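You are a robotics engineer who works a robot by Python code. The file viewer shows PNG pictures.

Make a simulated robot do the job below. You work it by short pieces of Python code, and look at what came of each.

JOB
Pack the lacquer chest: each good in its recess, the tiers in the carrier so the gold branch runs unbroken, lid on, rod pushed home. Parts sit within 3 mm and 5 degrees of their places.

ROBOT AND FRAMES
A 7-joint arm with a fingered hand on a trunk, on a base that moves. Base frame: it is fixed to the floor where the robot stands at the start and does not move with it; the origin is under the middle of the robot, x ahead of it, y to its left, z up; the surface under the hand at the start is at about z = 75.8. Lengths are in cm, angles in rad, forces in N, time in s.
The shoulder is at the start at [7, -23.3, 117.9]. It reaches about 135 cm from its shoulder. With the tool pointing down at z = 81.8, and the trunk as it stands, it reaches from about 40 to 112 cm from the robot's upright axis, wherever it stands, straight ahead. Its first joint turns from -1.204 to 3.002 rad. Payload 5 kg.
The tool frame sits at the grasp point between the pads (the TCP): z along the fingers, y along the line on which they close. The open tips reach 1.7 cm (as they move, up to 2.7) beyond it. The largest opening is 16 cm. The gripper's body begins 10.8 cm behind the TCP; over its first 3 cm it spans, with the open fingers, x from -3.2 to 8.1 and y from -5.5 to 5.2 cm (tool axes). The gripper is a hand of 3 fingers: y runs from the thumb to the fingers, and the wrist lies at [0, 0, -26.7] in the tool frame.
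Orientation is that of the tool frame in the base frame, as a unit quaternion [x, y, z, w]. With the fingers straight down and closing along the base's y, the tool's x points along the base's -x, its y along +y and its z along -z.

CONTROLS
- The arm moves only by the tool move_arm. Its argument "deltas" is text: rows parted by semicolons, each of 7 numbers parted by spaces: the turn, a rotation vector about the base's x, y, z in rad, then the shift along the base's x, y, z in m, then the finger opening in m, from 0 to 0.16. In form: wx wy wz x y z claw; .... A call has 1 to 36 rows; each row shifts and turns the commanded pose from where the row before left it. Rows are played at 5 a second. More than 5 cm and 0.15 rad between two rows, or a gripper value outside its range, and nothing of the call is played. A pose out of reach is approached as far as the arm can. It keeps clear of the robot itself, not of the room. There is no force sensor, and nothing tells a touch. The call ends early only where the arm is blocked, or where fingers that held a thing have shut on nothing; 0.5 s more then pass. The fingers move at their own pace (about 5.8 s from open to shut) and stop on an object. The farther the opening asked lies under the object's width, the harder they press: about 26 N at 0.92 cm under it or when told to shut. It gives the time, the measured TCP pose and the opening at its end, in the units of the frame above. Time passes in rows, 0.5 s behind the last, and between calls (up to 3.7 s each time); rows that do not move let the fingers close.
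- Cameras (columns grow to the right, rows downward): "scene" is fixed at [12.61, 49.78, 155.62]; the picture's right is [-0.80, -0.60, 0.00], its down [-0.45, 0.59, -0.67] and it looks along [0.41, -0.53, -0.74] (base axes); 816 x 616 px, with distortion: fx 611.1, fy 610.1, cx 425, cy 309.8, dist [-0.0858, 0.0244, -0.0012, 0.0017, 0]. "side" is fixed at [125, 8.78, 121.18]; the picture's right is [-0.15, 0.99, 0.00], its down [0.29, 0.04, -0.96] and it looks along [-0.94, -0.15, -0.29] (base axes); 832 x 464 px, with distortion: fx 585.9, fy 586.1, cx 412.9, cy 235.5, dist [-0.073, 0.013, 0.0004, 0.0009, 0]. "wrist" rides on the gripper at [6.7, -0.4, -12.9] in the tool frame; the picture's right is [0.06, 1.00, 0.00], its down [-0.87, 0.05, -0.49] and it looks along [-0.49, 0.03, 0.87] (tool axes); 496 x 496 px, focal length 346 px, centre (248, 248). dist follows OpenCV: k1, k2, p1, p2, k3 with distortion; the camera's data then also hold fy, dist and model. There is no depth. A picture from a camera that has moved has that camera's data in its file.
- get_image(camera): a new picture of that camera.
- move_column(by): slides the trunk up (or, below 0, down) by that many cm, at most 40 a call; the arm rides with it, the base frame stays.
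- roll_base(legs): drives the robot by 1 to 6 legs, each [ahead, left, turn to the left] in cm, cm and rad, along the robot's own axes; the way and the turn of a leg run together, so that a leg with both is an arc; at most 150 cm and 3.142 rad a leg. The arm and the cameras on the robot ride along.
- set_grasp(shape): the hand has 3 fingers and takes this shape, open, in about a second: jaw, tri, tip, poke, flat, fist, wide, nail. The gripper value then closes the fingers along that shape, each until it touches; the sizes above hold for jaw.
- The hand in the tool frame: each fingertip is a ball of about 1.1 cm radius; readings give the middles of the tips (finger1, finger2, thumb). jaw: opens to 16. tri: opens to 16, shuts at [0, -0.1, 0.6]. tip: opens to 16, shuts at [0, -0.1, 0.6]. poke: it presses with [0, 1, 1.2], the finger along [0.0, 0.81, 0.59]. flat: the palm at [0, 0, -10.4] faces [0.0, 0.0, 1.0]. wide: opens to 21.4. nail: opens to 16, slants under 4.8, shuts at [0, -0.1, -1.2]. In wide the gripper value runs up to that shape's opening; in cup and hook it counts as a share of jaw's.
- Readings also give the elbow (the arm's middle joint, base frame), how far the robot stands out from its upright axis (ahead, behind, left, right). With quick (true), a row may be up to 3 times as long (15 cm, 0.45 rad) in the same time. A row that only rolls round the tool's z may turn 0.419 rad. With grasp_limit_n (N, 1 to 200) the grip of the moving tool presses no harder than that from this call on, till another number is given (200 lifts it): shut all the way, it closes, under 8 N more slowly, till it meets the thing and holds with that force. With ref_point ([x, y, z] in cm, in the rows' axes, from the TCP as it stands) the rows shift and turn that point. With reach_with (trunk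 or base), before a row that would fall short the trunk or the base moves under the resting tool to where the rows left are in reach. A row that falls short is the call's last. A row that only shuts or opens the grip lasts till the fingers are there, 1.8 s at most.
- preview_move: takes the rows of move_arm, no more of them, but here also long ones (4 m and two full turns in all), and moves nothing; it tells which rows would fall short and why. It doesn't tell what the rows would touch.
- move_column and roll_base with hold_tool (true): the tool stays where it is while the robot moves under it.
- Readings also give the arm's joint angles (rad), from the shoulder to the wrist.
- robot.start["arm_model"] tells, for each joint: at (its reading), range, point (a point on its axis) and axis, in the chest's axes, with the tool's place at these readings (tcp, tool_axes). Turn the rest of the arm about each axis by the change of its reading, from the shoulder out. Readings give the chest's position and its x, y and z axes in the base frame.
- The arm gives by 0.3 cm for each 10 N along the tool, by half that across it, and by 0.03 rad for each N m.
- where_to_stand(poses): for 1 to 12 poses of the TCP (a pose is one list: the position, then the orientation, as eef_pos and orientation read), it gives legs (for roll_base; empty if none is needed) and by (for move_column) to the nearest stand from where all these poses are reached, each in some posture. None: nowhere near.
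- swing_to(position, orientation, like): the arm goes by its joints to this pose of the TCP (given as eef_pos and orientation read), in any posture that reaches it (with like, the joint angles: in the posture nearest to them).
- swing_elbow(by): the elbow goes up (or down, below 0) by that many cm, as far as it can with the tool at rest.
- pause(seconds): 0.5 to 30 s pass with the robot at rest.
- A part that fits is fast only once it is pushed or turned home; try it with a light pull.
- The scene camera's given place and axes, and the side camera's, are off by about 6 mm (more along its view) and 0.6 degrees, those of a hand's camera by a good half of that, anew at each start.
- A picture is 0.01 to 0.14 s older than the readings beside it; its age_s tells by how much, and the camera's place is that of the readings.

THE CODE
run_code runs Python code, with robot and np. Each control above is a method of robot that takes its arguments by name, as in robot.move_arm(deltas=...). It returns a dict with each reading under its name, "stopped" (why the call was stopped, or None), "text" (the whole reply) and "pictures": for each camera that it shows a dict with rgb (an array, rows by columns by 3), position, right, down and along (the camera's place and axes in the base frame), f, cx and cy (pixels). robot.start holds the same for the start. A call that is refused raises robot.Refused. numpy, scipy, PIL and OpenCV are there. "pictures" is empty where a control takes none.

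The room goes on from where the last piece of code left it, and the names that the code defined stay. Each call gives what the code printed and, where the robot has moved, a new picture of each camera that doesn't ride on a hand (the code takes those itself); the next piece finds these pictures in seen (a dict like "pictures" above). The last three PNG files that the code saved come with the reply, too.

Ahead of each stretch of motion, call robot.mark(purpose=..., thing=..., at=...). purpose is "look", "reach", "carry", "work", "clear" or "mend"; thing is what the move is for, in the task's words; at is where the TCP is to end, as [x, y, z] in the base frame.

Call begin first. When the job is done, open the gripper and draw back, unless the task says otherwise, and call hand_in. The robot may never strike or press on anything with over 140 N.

Request:
begin()

```text
The code runs in /workdir/runs/start0.
clock: 0.0
eef_pos: [65.29, 23.33, 115.09]
orientation: [0.0, 1.0, -0.001, 0.0]
width: 15.96
shape: jaw
fingertips: [[1.45, 9.03, 0.73], [-1.5, 8.97, 0.74], [0.02, -9.23, 0.49]]
joint angles: [2.213, -0.021, -1.696, 1.531, -1.461, 0.644, 1.545]
elbow: [52.27, -18.57, 151.04]
trunk travel left (down, up): [-56.9, 37.1]
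robot x, y, heading: [0.38, 0.25, 0.003]
stands out: [70.8, 28.0, 33.5, 30.5]
chest position: [0.52, -0.17, 117.78]
chest axes: [[1.0, 0.0, -0.0044], [0.0, 1.0, 0.0009], [0.0044, -0.0009, 1.0]]
at 0 s; pictures: scene, side
```

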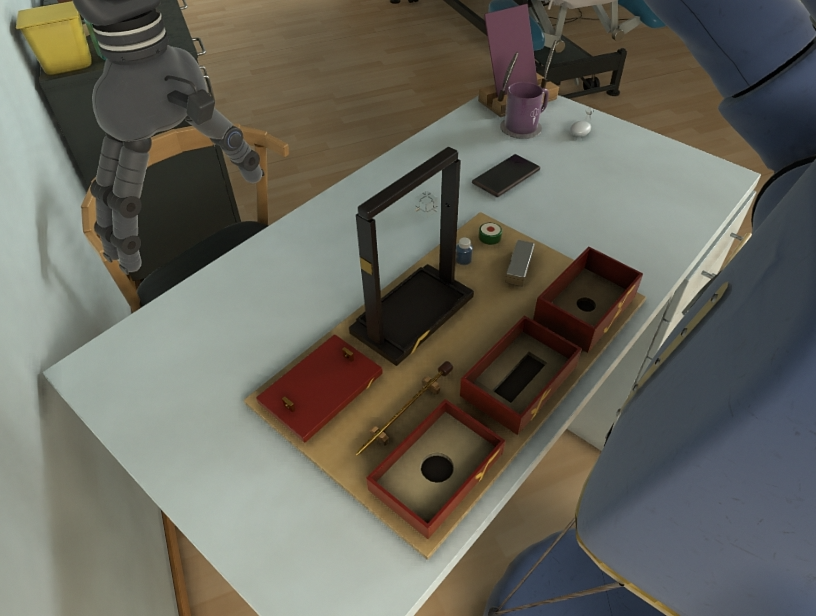

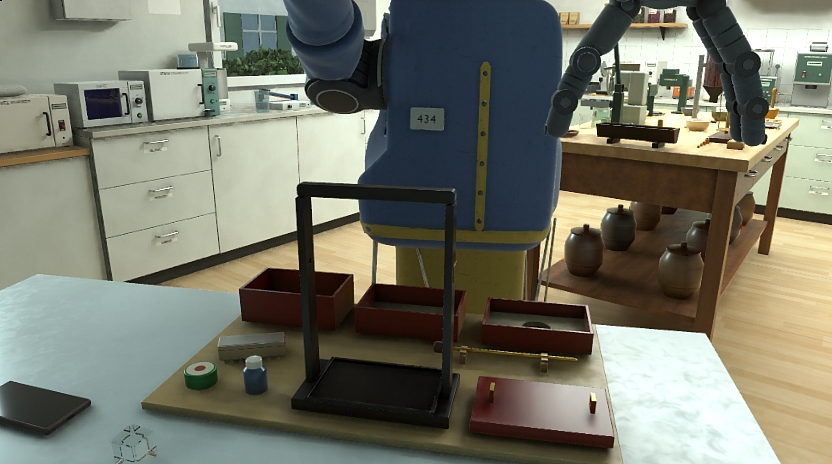

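```python
import cv2, json
from PIL import Image
print(robot.start.keys())
for k,v in robot.start.items():
    if k not in('pictures',): print(k, v)
for c,p in robot.start['pictures'].items():
    print(c,{k:(v if k!='rgb' else v.shape) for k,v in p.items()})
w=robot.get_image(camera='wrist')
print(w.keys())
print(w['text'])
def crop(img,x0,y0,x1,y1,s,name):
    im=Image.fromarray(img[y0:y1,x0:x1]).resize(((x1-x0)*s,(y1-y0)*s),Image.BICUBIC); im.save(name)
S=robot.start['pictures']
crop(S['scene']['rgb'],230,130,660,570,3,'a.png')
crop(S['side']['rgb'],130,170,630,464,3,'b.png')
Image.fromarray(w['pictures']['wrist']['rgb']).resize((992,992),Image.BICUBIC).save('c.png')
```

```text
dict_keys(['stopped', 'text', 'clock', 'eef_pos', 'orientation', 'width', 'shape', 'fingertips', 'joint angles', 'elbow', 'trunk travel left (down, up)', 'robot x, y, heading', 'stands out', 'chest position', 'chest axes', 'pictures', 'arm_model'])
stopped None
text clock: 0.0
eef_pos: [65.29, 23.33, 115.09]
orientation: [0.0, 1.0, -0.001, 0.0]
width: 15.96
shape: jaw
fingertips: [[1.45, 9.03, 0.73], [-1.5, 8.97, 0.74], [0.02, -9.23, 0.49]]
joint angles: [2.213, -0.021, -1.696, 1.531, -1.461, 0.644, 1.545]
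elbow: [52.27, -18.57, 151.04]
trunk travel left (down, up): [-56.9, 37.1]
robot x, y, heading: [0.38, 0.25, 0.003]
stands out: [70.8, 28.0, 33.5, 30.5]
chest position: [0.52, -0.17, 117.78]
chest axes: [[1.0, 0.0, -0.0044], [0.0, 1.0, 0.0009], [0.0044, -0.0009, 1.0]]
clock 0.0
eef_pos [65.29, 23.33, 115.09]
orientation [0.0, 1.0, -0.001, 0.0]
width 15.96
shape jaw
fingertips [[1.45, 9.03, 0.73], [-1.5, 8.97, 0.74], [0.02, -9.23, 0.49]]
joint angles [2.213, -0.021, -1.696, 1.531, -1.461, 0.644, 1.545]
elbow [52.27, -18.57, 151.04]
trunk travel left (down, up) [-56.9, 37.1]
robot x, y, heading [0.38, 0.25, 0.003]
stands out [70.8, 28.0, 33.5, 30.5]
chest position [0.52, -0.17, 117.78]
chest axes [[1.0, 0.0, -0.0044], [0.0, 1.0, 0.0009], [0.0044, -0.0009, 1.0]]
arm_model {'at': [2.21273, -0.02042, -1.69681, 1.53013, -1.46049, 0.64368, 1.54531], 'range': [[-1.15192, 2.96706], [-0.40143, 2.56563], [-2.56563, 2.56563], [0.03491, 2.51327], [-1.46608, 1.46608], [-2.00713, 2.00713], [-3.00197, 3.00197]], 'point': [[6.48, -14.43, 0.1], [6.48, -23.22, 0.1], [19.93, -22.87, 10.25], [51.53, -18.31, 33.49], [58.42, 23.69, 32.01], [64.13, 23.54, 24.51], [64.18, 23.53, 19.01]], 'axis': [[0.0, -1.0, 0.0009], [0.6023, -0.0007, -0.7983], [0.7981, 0.0209, 0.6021], [-0.5995, 0.1264, 0.7903], [0.7951, -0.0194, 0.6062], [0.0253, 0.9997, -0.0013], [0.0077, -0.0015, -1.0]], 'slides': [False, False, False, False, False, False, False], 'tcp': [64.34, 23.5, -2.16], 'tool_axes': [[-1.0, -0.0001, -0.0077], [0.0, 1.0, -0.0015], [0.0077, -0.0015, -1.0]]}
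scene {'position': array([ 12.61,  49.78, 155.62]), 'right': array([-0.7964, -0.6047,  0.    ]), 'down': array([-0.4484,  0.5905, -0.6711]), 'along': array([ 0.4058, -0.5345, -0.7414]), 'f': 611.1, 'cx': 425.0, 'cy': 309.8, 'fy': 610.1, 'dist': array([-0.0858,  0.0244, -0.0012,  0.0017,  0.    ]), 'model': 'radial', 'age_s': 0.118, 'rgb': (616, 816, 3)}
wrist {'position': array([ 58.73,  22.81, 127.98]), 'right': array([-6.130e-02,  9.982e-01, -5.000e-04]), 'down': array([0.8694, 0.0537, 0.4911]), 'along': array([ 0.4903,  0.0298, -0.8711]), 'f': 345.7, 'cx': 248.0, 'cy': 248.0, 'age_s': 0.13, 'rgb': (496, 496, 3)}
side {'position': array([125.  ,   8.78, 121.18]), 'right': array([-0.1521,  0.9884,  0.    ]), 'down': array([ 0.2895,  0.0445, -0.9562]), 'along': array([-0.945 , -0.1454, -0.2929]), 'f': 585.9, 'cx': 412.9, 'cy': 235.5, 'fy': 586.1, 'dist': array([-0.073 ,  0.013 ,  0.0004,  0.0009,  0.    ]), 'model': 'radial', 'age_s': 0.132, 'rgb': (464, 832, 3)}
dict_keys(['stopped', 'text', 'taken', 'pictures'])
taken
at 0 s; pictures: a.png, b.png, c.png
```

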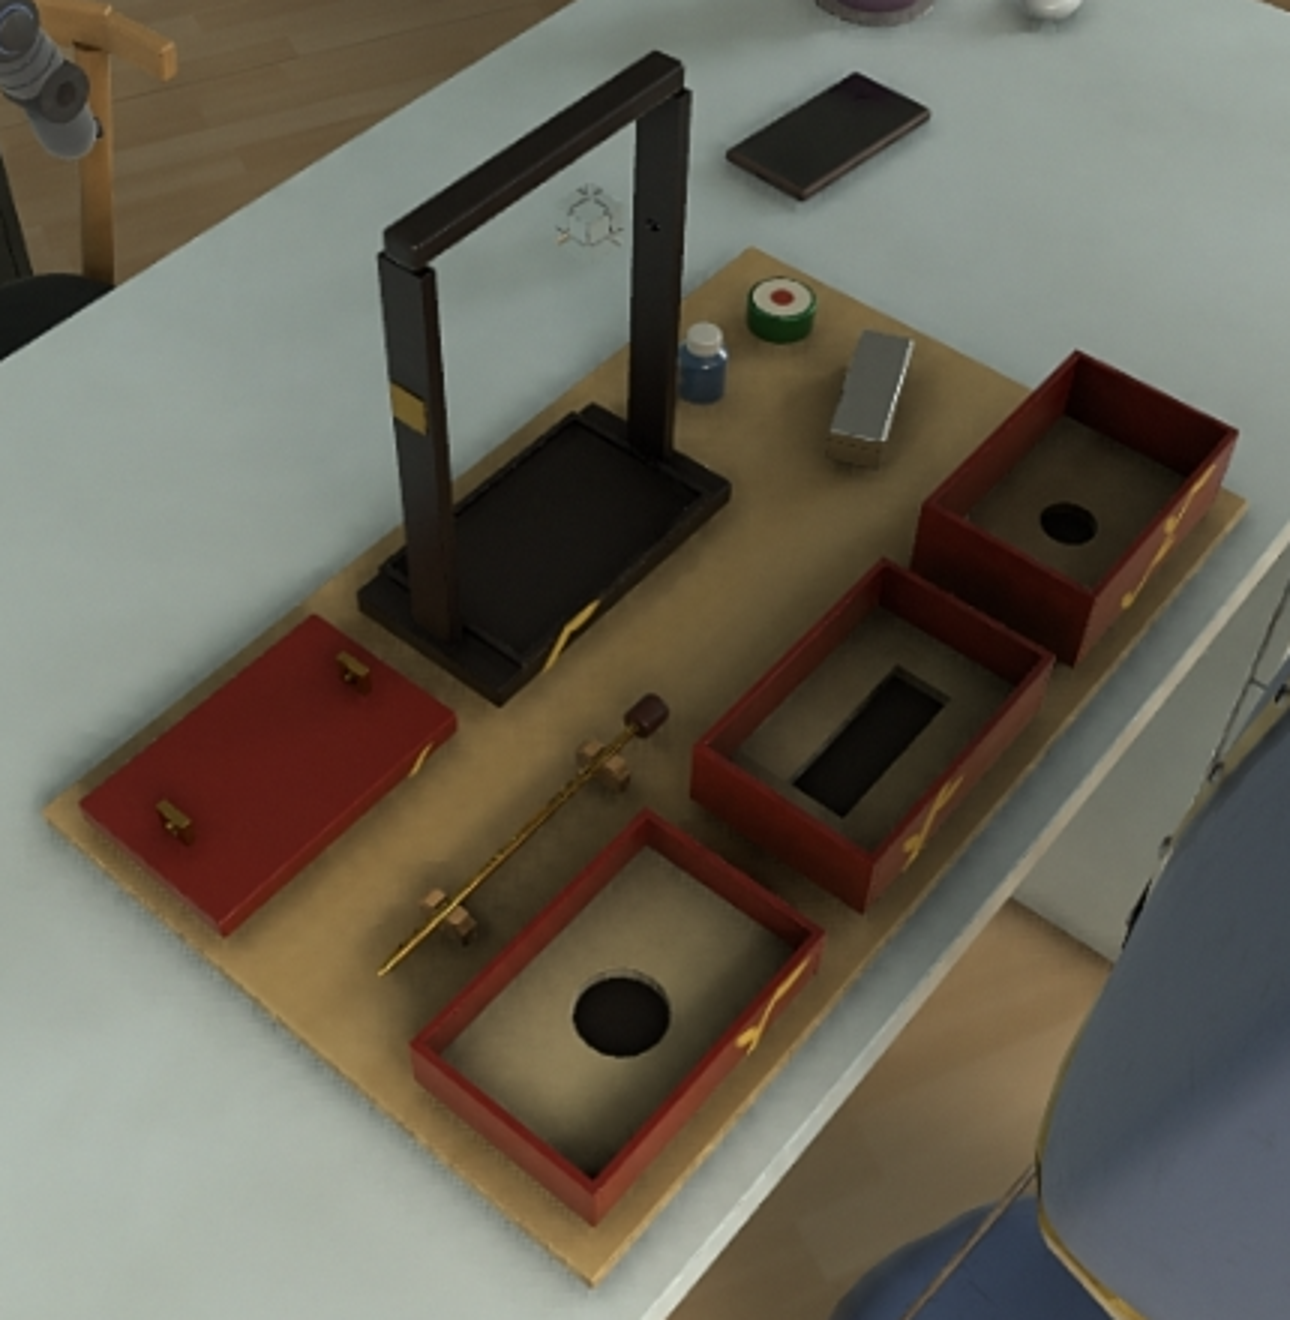

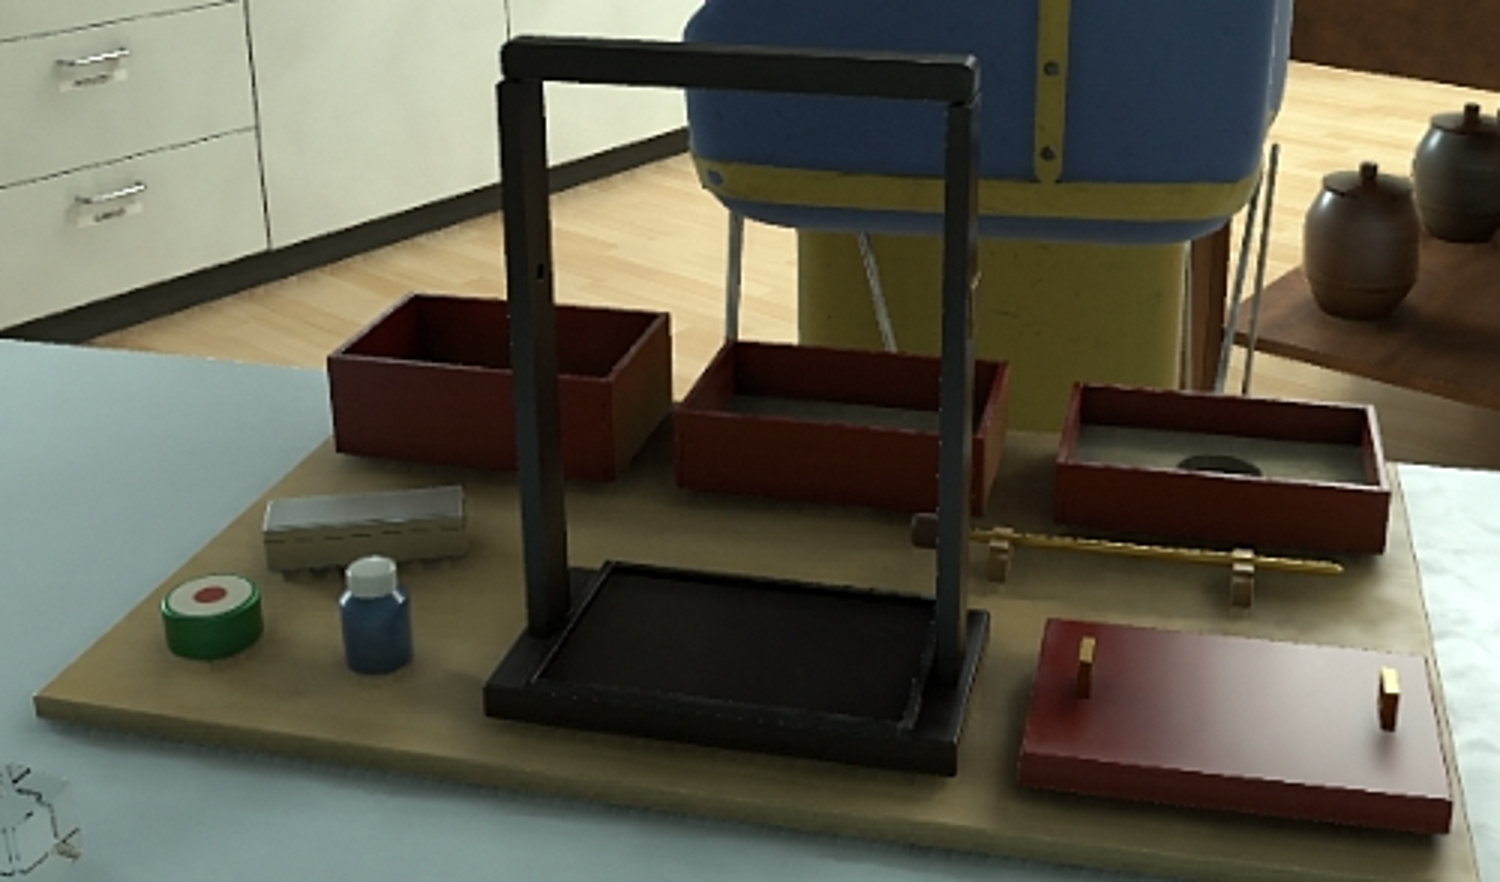

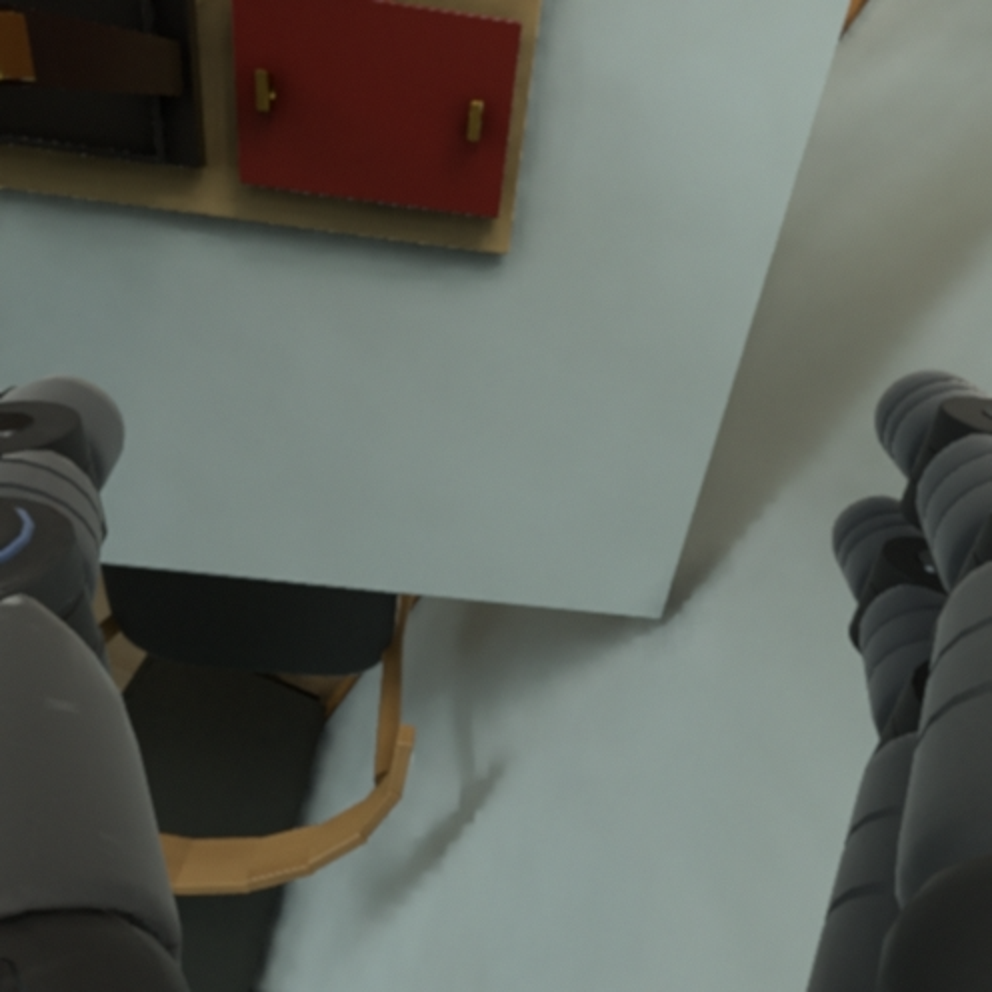

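```python
from scipy.spatial.transform import Rotation as Rot
from scipy.optimize import least_squares
from PIL import ImageDraw
def camR(p): return np.array([p['right'],p['down'],p['along']],float)
def proj(p,X):
    X=np.atleast_2d(np.array(X,float)); c=(X-np.array(p['position']))@camR(p).T
    x=c[:,0]/c[:,2]; y=c[:,1]/c[:,2]
    if 'dist' in p:
        k1,k2,p1,p2,k3=p['dist']; r2=x*x+y*y; g=1+k1*r2+k2*r2**2+k3*r2**3
        x,y=x*g+2*p1*x*y+p2*(r2+2*x*x), y*g+p1*(r2+2*y*y)+2*p2*x*y
    return np.c_[p['f']*x+p['cx'],p.get('fy',p['f'])*y+p['cy']]
def ray(p,uv):
    K=np.array([[p['f'],0,p['cx']],[0,p.get('fy',p['f']),p['cy']],[0,0,1]])
    n=cv2.undistortPoints(np.array(uv,float).reshape(-1,1,2),K,np.array(p.get('dist',np.zeros(5)),float)).reshape(2)
    d=np.array([n[0],n[1],1])@camR(p); return d/np.linalg.norm(d)
def onz(p,uv,z):
    d=ray(p,uv); o=np.array(p['position']); return o+d*(z-o[2])/d[2]
def tri(obs):
    A=np.zeros((3,3));b=np.zeros(3)
    for p,uv in obs:
        d=ray(p,uv);M=np.eye(3)-np.outer(d,d);A+=M;b+=M@np.array(p['position'])
    X=np.linalg.solve(A,b)
    return X,[np.round(proj(p,X)[0]-np.array(uv),1) for p,uv in obs]
def avg(cam,n=8):
    ps=[robot.get_image(camera=cam)['pictures'][cam] for i in range(n)]
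    p=dict(ps[-1]); p['rgb']=np.clip(np.mean([q['rgb'].astype(float) for q in ps],0)+.5,0,255).astype(np.uint8)
    p['f32']=np.mean([q['rgb'].astype(np.float32) for q in ps],0)
    p['sd']=np.std([q['rgb'].astype(float) for q in ps],0).mean()
    return p
def zoom(p,x0,y0,x1,y1,s,name,gamma=1.0,pts=None,lines=None,grid=10):
    img=p['f32'] if 'f32' in p else p['rgb'].astype(np.float32)
    sub=img[y0:y1,x0:x1]
    big=cv2.resize(sub,None,fx=s,fy=s,interpolation=cv2.INTER_CUBIC)
    big=(255*(np.clip(big,0,255)/255)**gamma).astype(np.uint8)
    im=Image.fromarray(big); d=ImageDraw.Draw(im)
    T=lambda u,v:((u-x0+.5)*s,(v-y0+.5)*s)
    if grid:
        for u in range((x0//grid+1)*grid,x1,grid):
            X=T(u,0)[0]; d.line([X,0,X,7],fill=(0,255,255)); d.text((X-8,8),str(u),fill=(0,255,255))
        for v in range((y0//grid+1)*grid,y1,grid):
            Y=T(0,v)[1]; d.line([0,Y,7,Y],fill=(0,255,255)); d.text((9,Y-5),str(v),fill=(0,255,255))
    if pts is not None:
        for u,v in pts:
            X,Y=T(u,v); d.line([X-4,Y,X+4,Y],fill=(0,255,0)); d.line([X,Y-4,X,Y+4],fill=(0,255,0))
    if lines is not None:
        for L in lines:
            d.line([T(u,v) for u,v in L],fill=(0,255,255),width=1)
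    im.save(name)
sc0=avg('scene',16); sd0=avg('side',16); wr0=avg('wrist',8)
print(sc0['sd'],sd0['sd'],wr0['sd'])
zoom(sc0,450,235,660,445,6,'a.png',0.6)
zoom(sc0,340,350,520,560,6,'b.png',0.6)
zoom(sc0,335,135,495,375,5,'c.png',0.5)
```

```text
0.7317265749094832 0.7482023679549664 3.6640282645398
at 0 s; pictures: a.png, b.png, c.png
```

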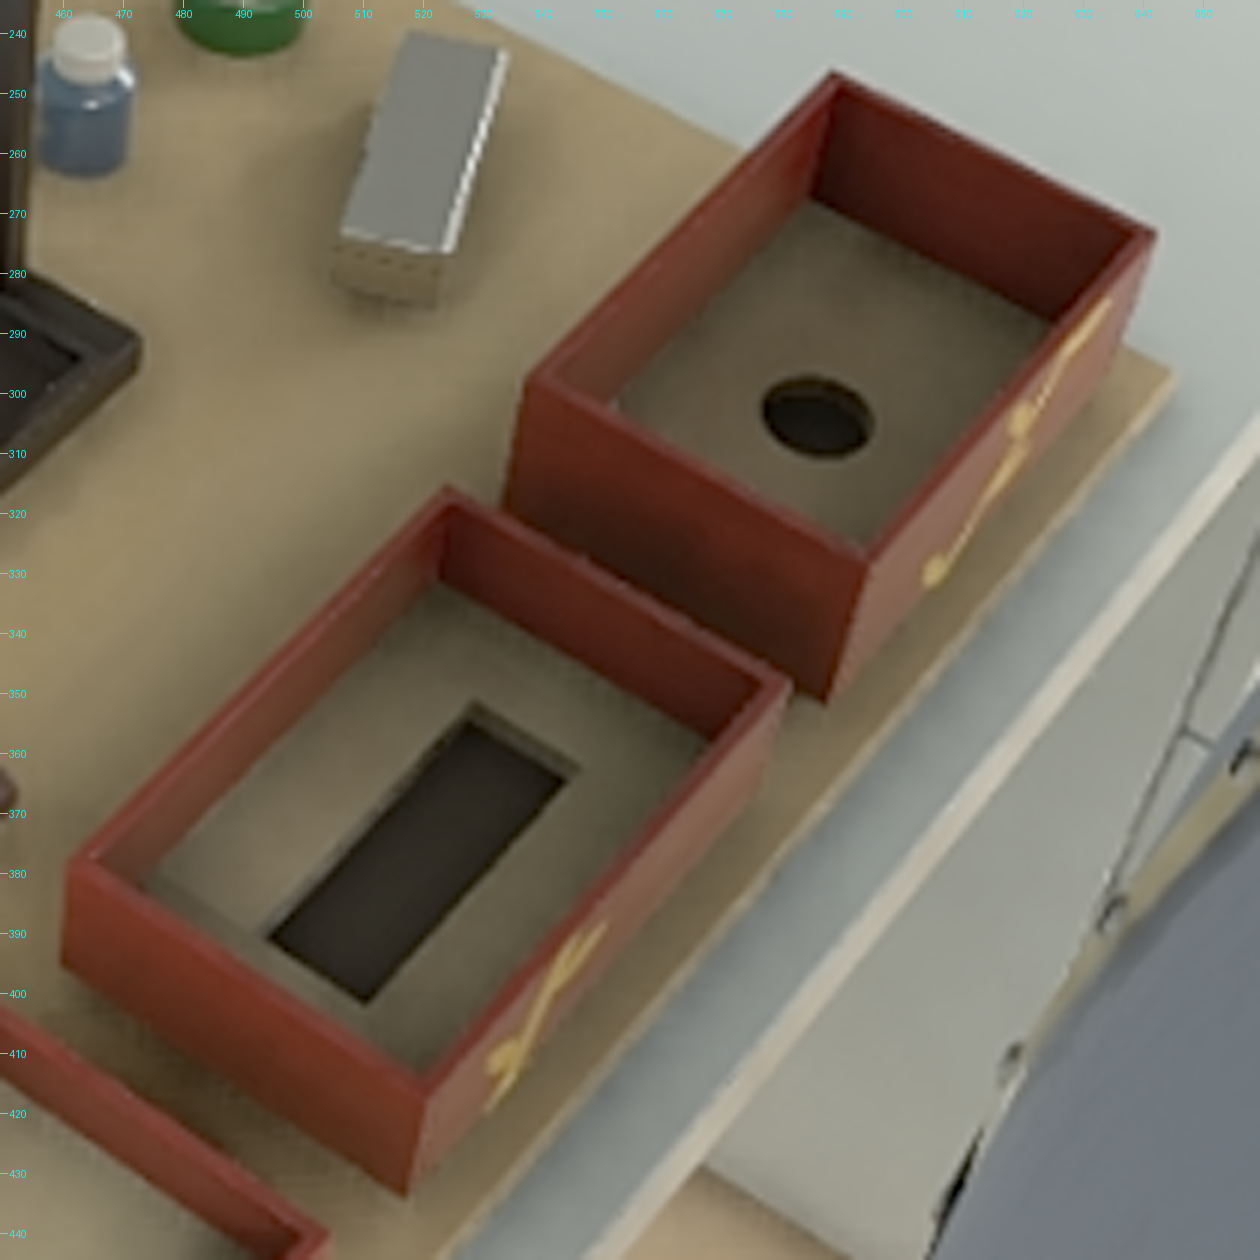

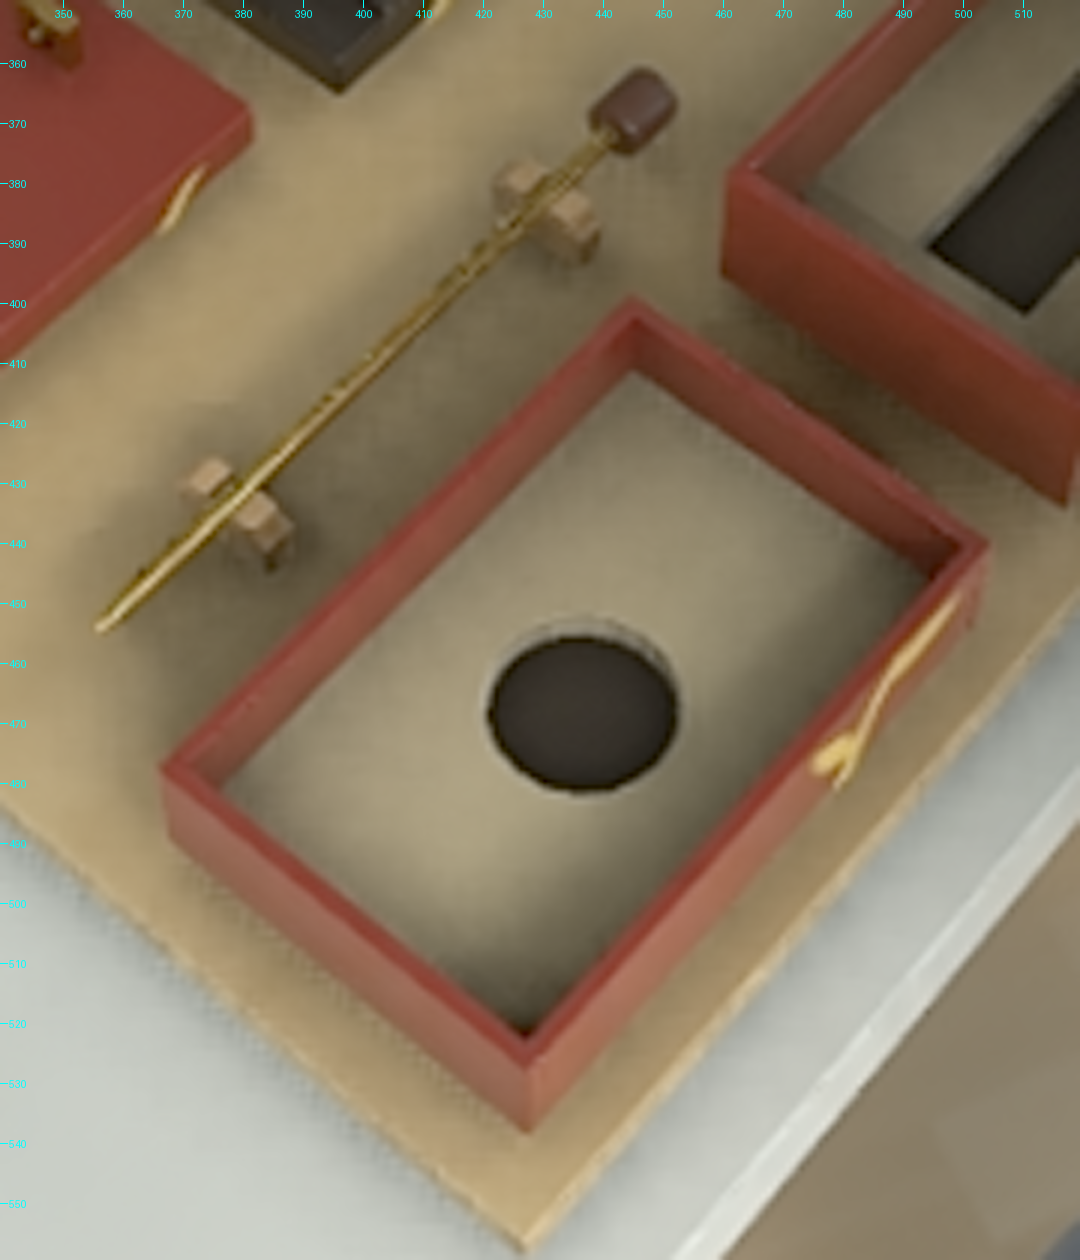

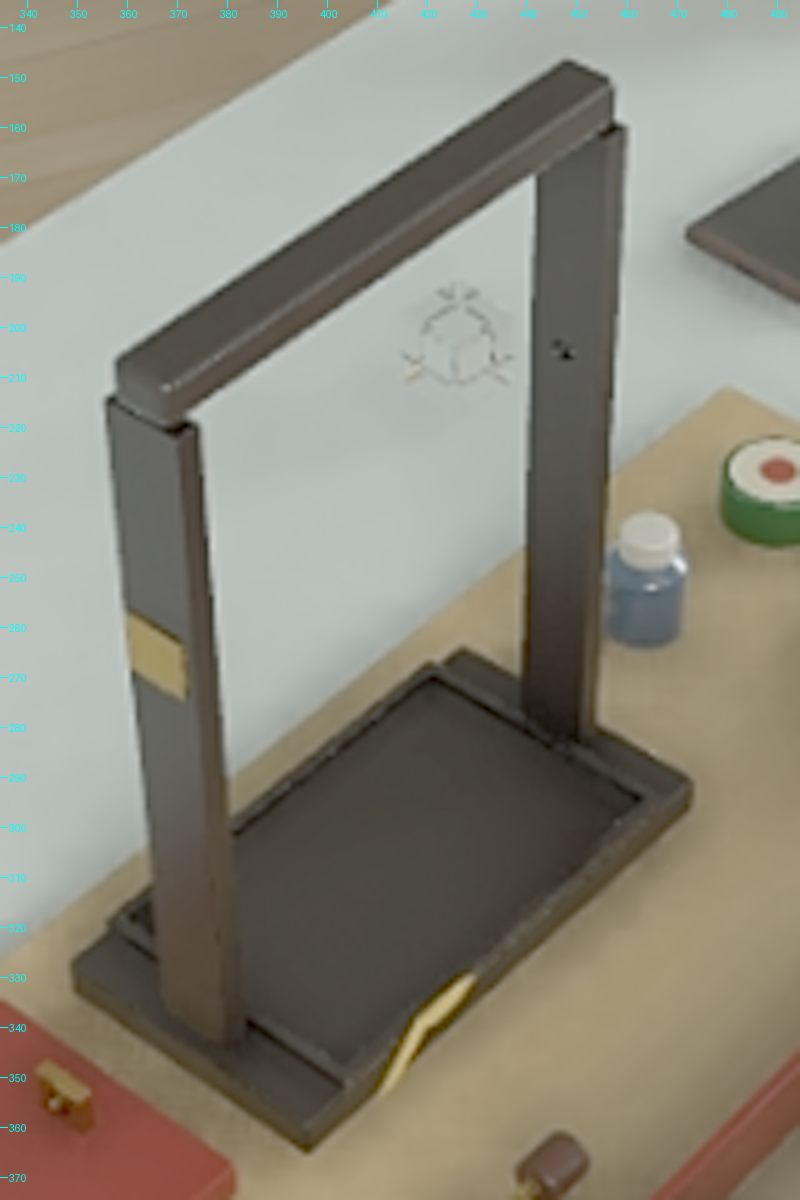

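```python
zoom(sd0,170,255,370,405,7,'a.png',0.6)
zoom(sd0,420,275,630,460,6,'b.png',0.6)
zoom(sd0,275,170,480,440,5,'c.png',0.5)
```

```text
at 0 s; pictures: a.png, b.png, c.png
```

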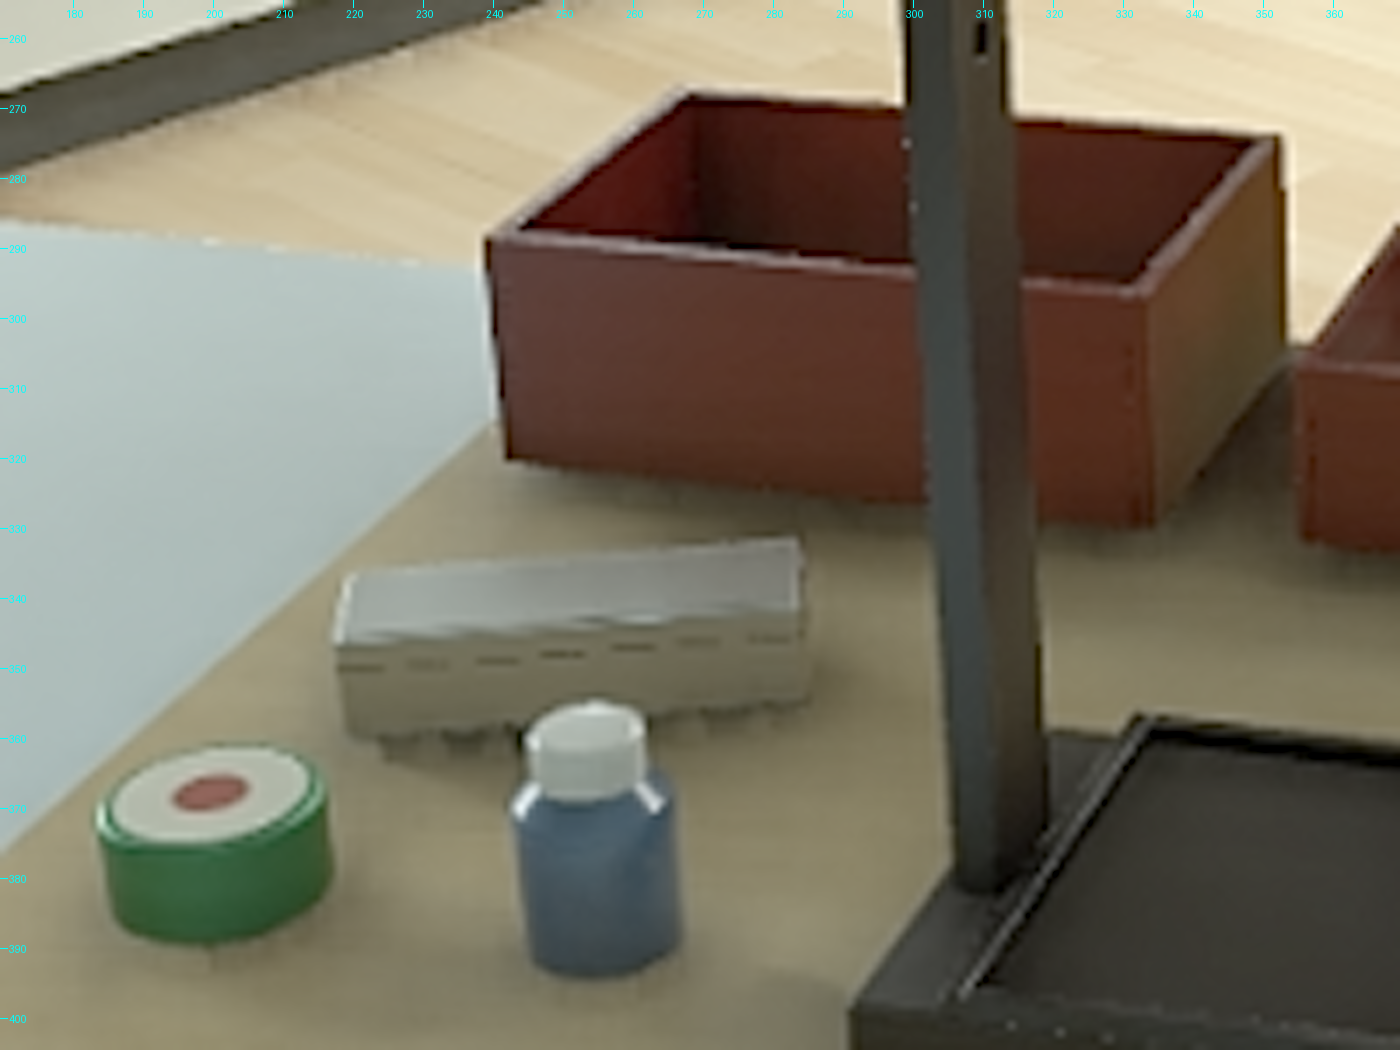

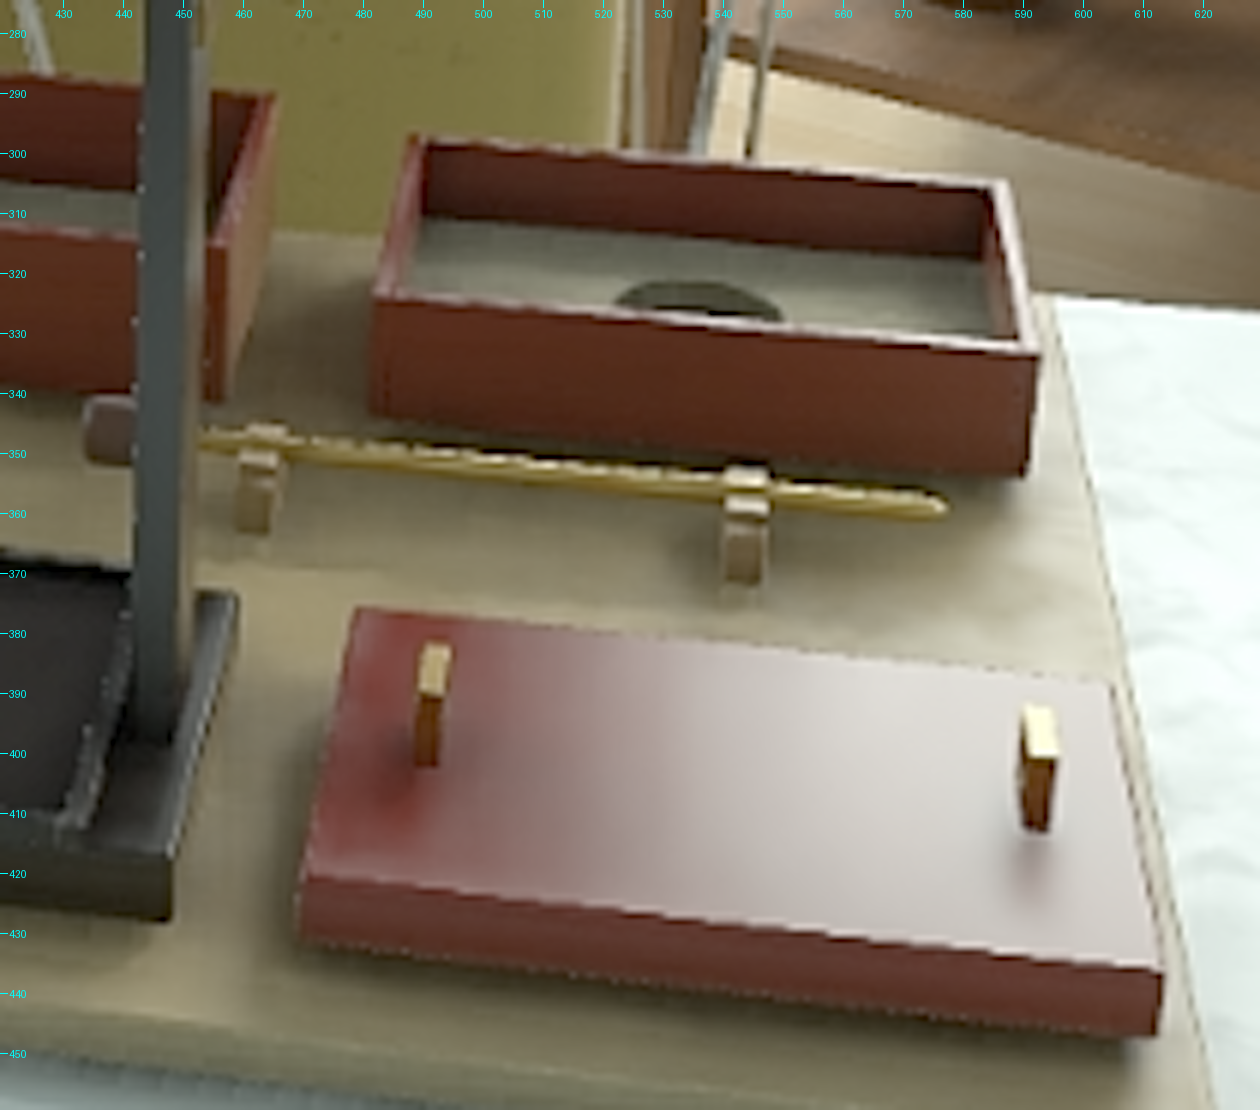

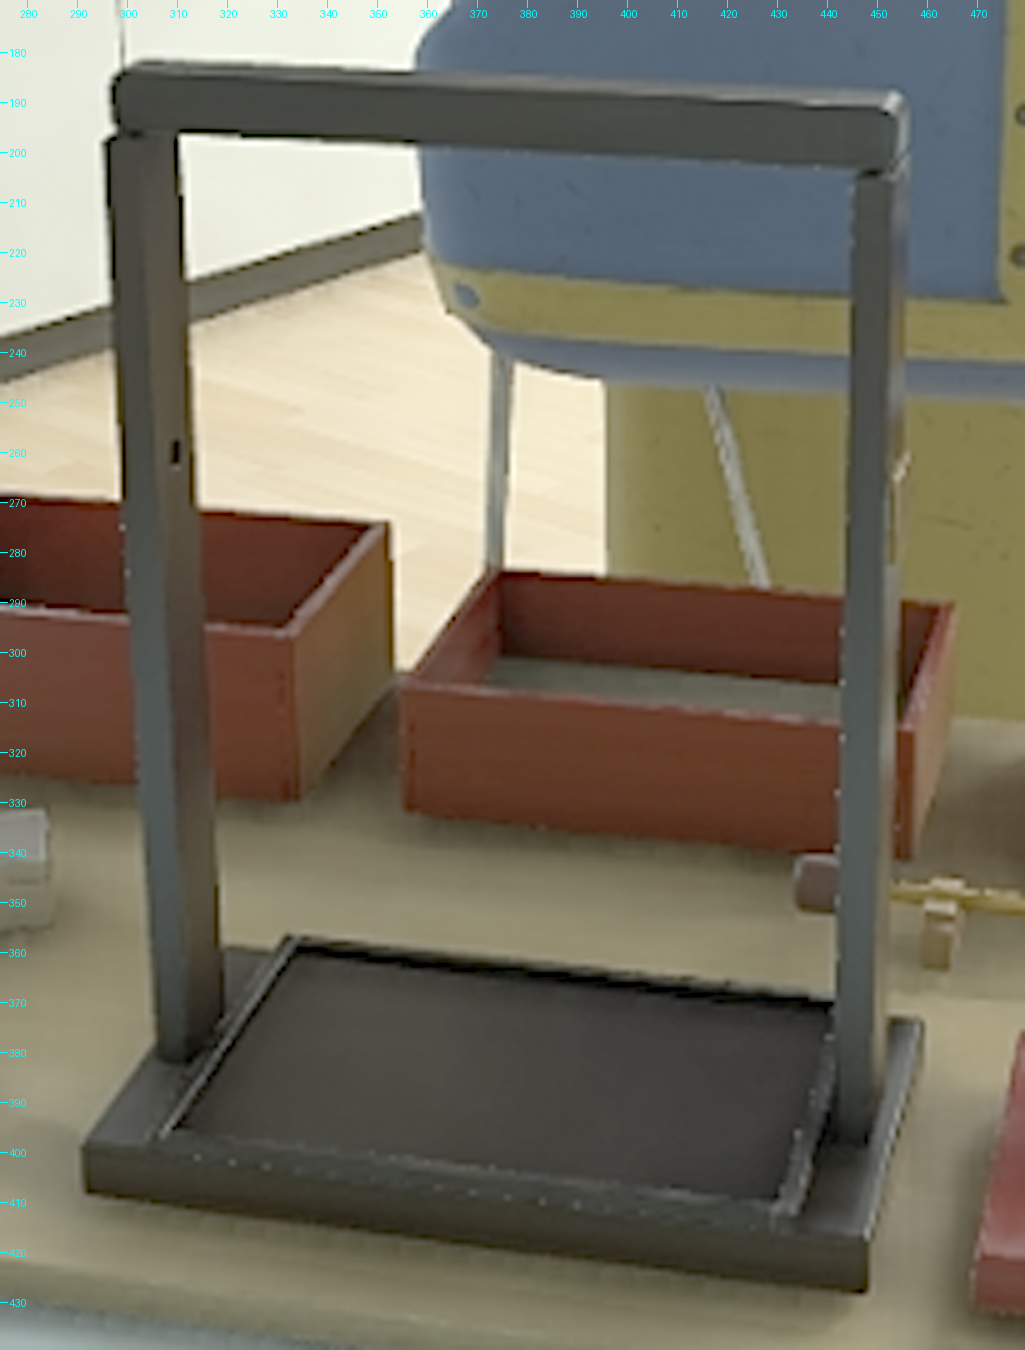

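```python
zoom(sc0,240,325,400,450,8,'a.png',0.6)
zoom(sc0,445,205,545,295,12,'b.png',0.7,grid=5)
zoom(wr0,0,0,280,135,5,'c.png',0.55)
```

```text
at 0 s; pictures: a.png, b.png, c.png
```

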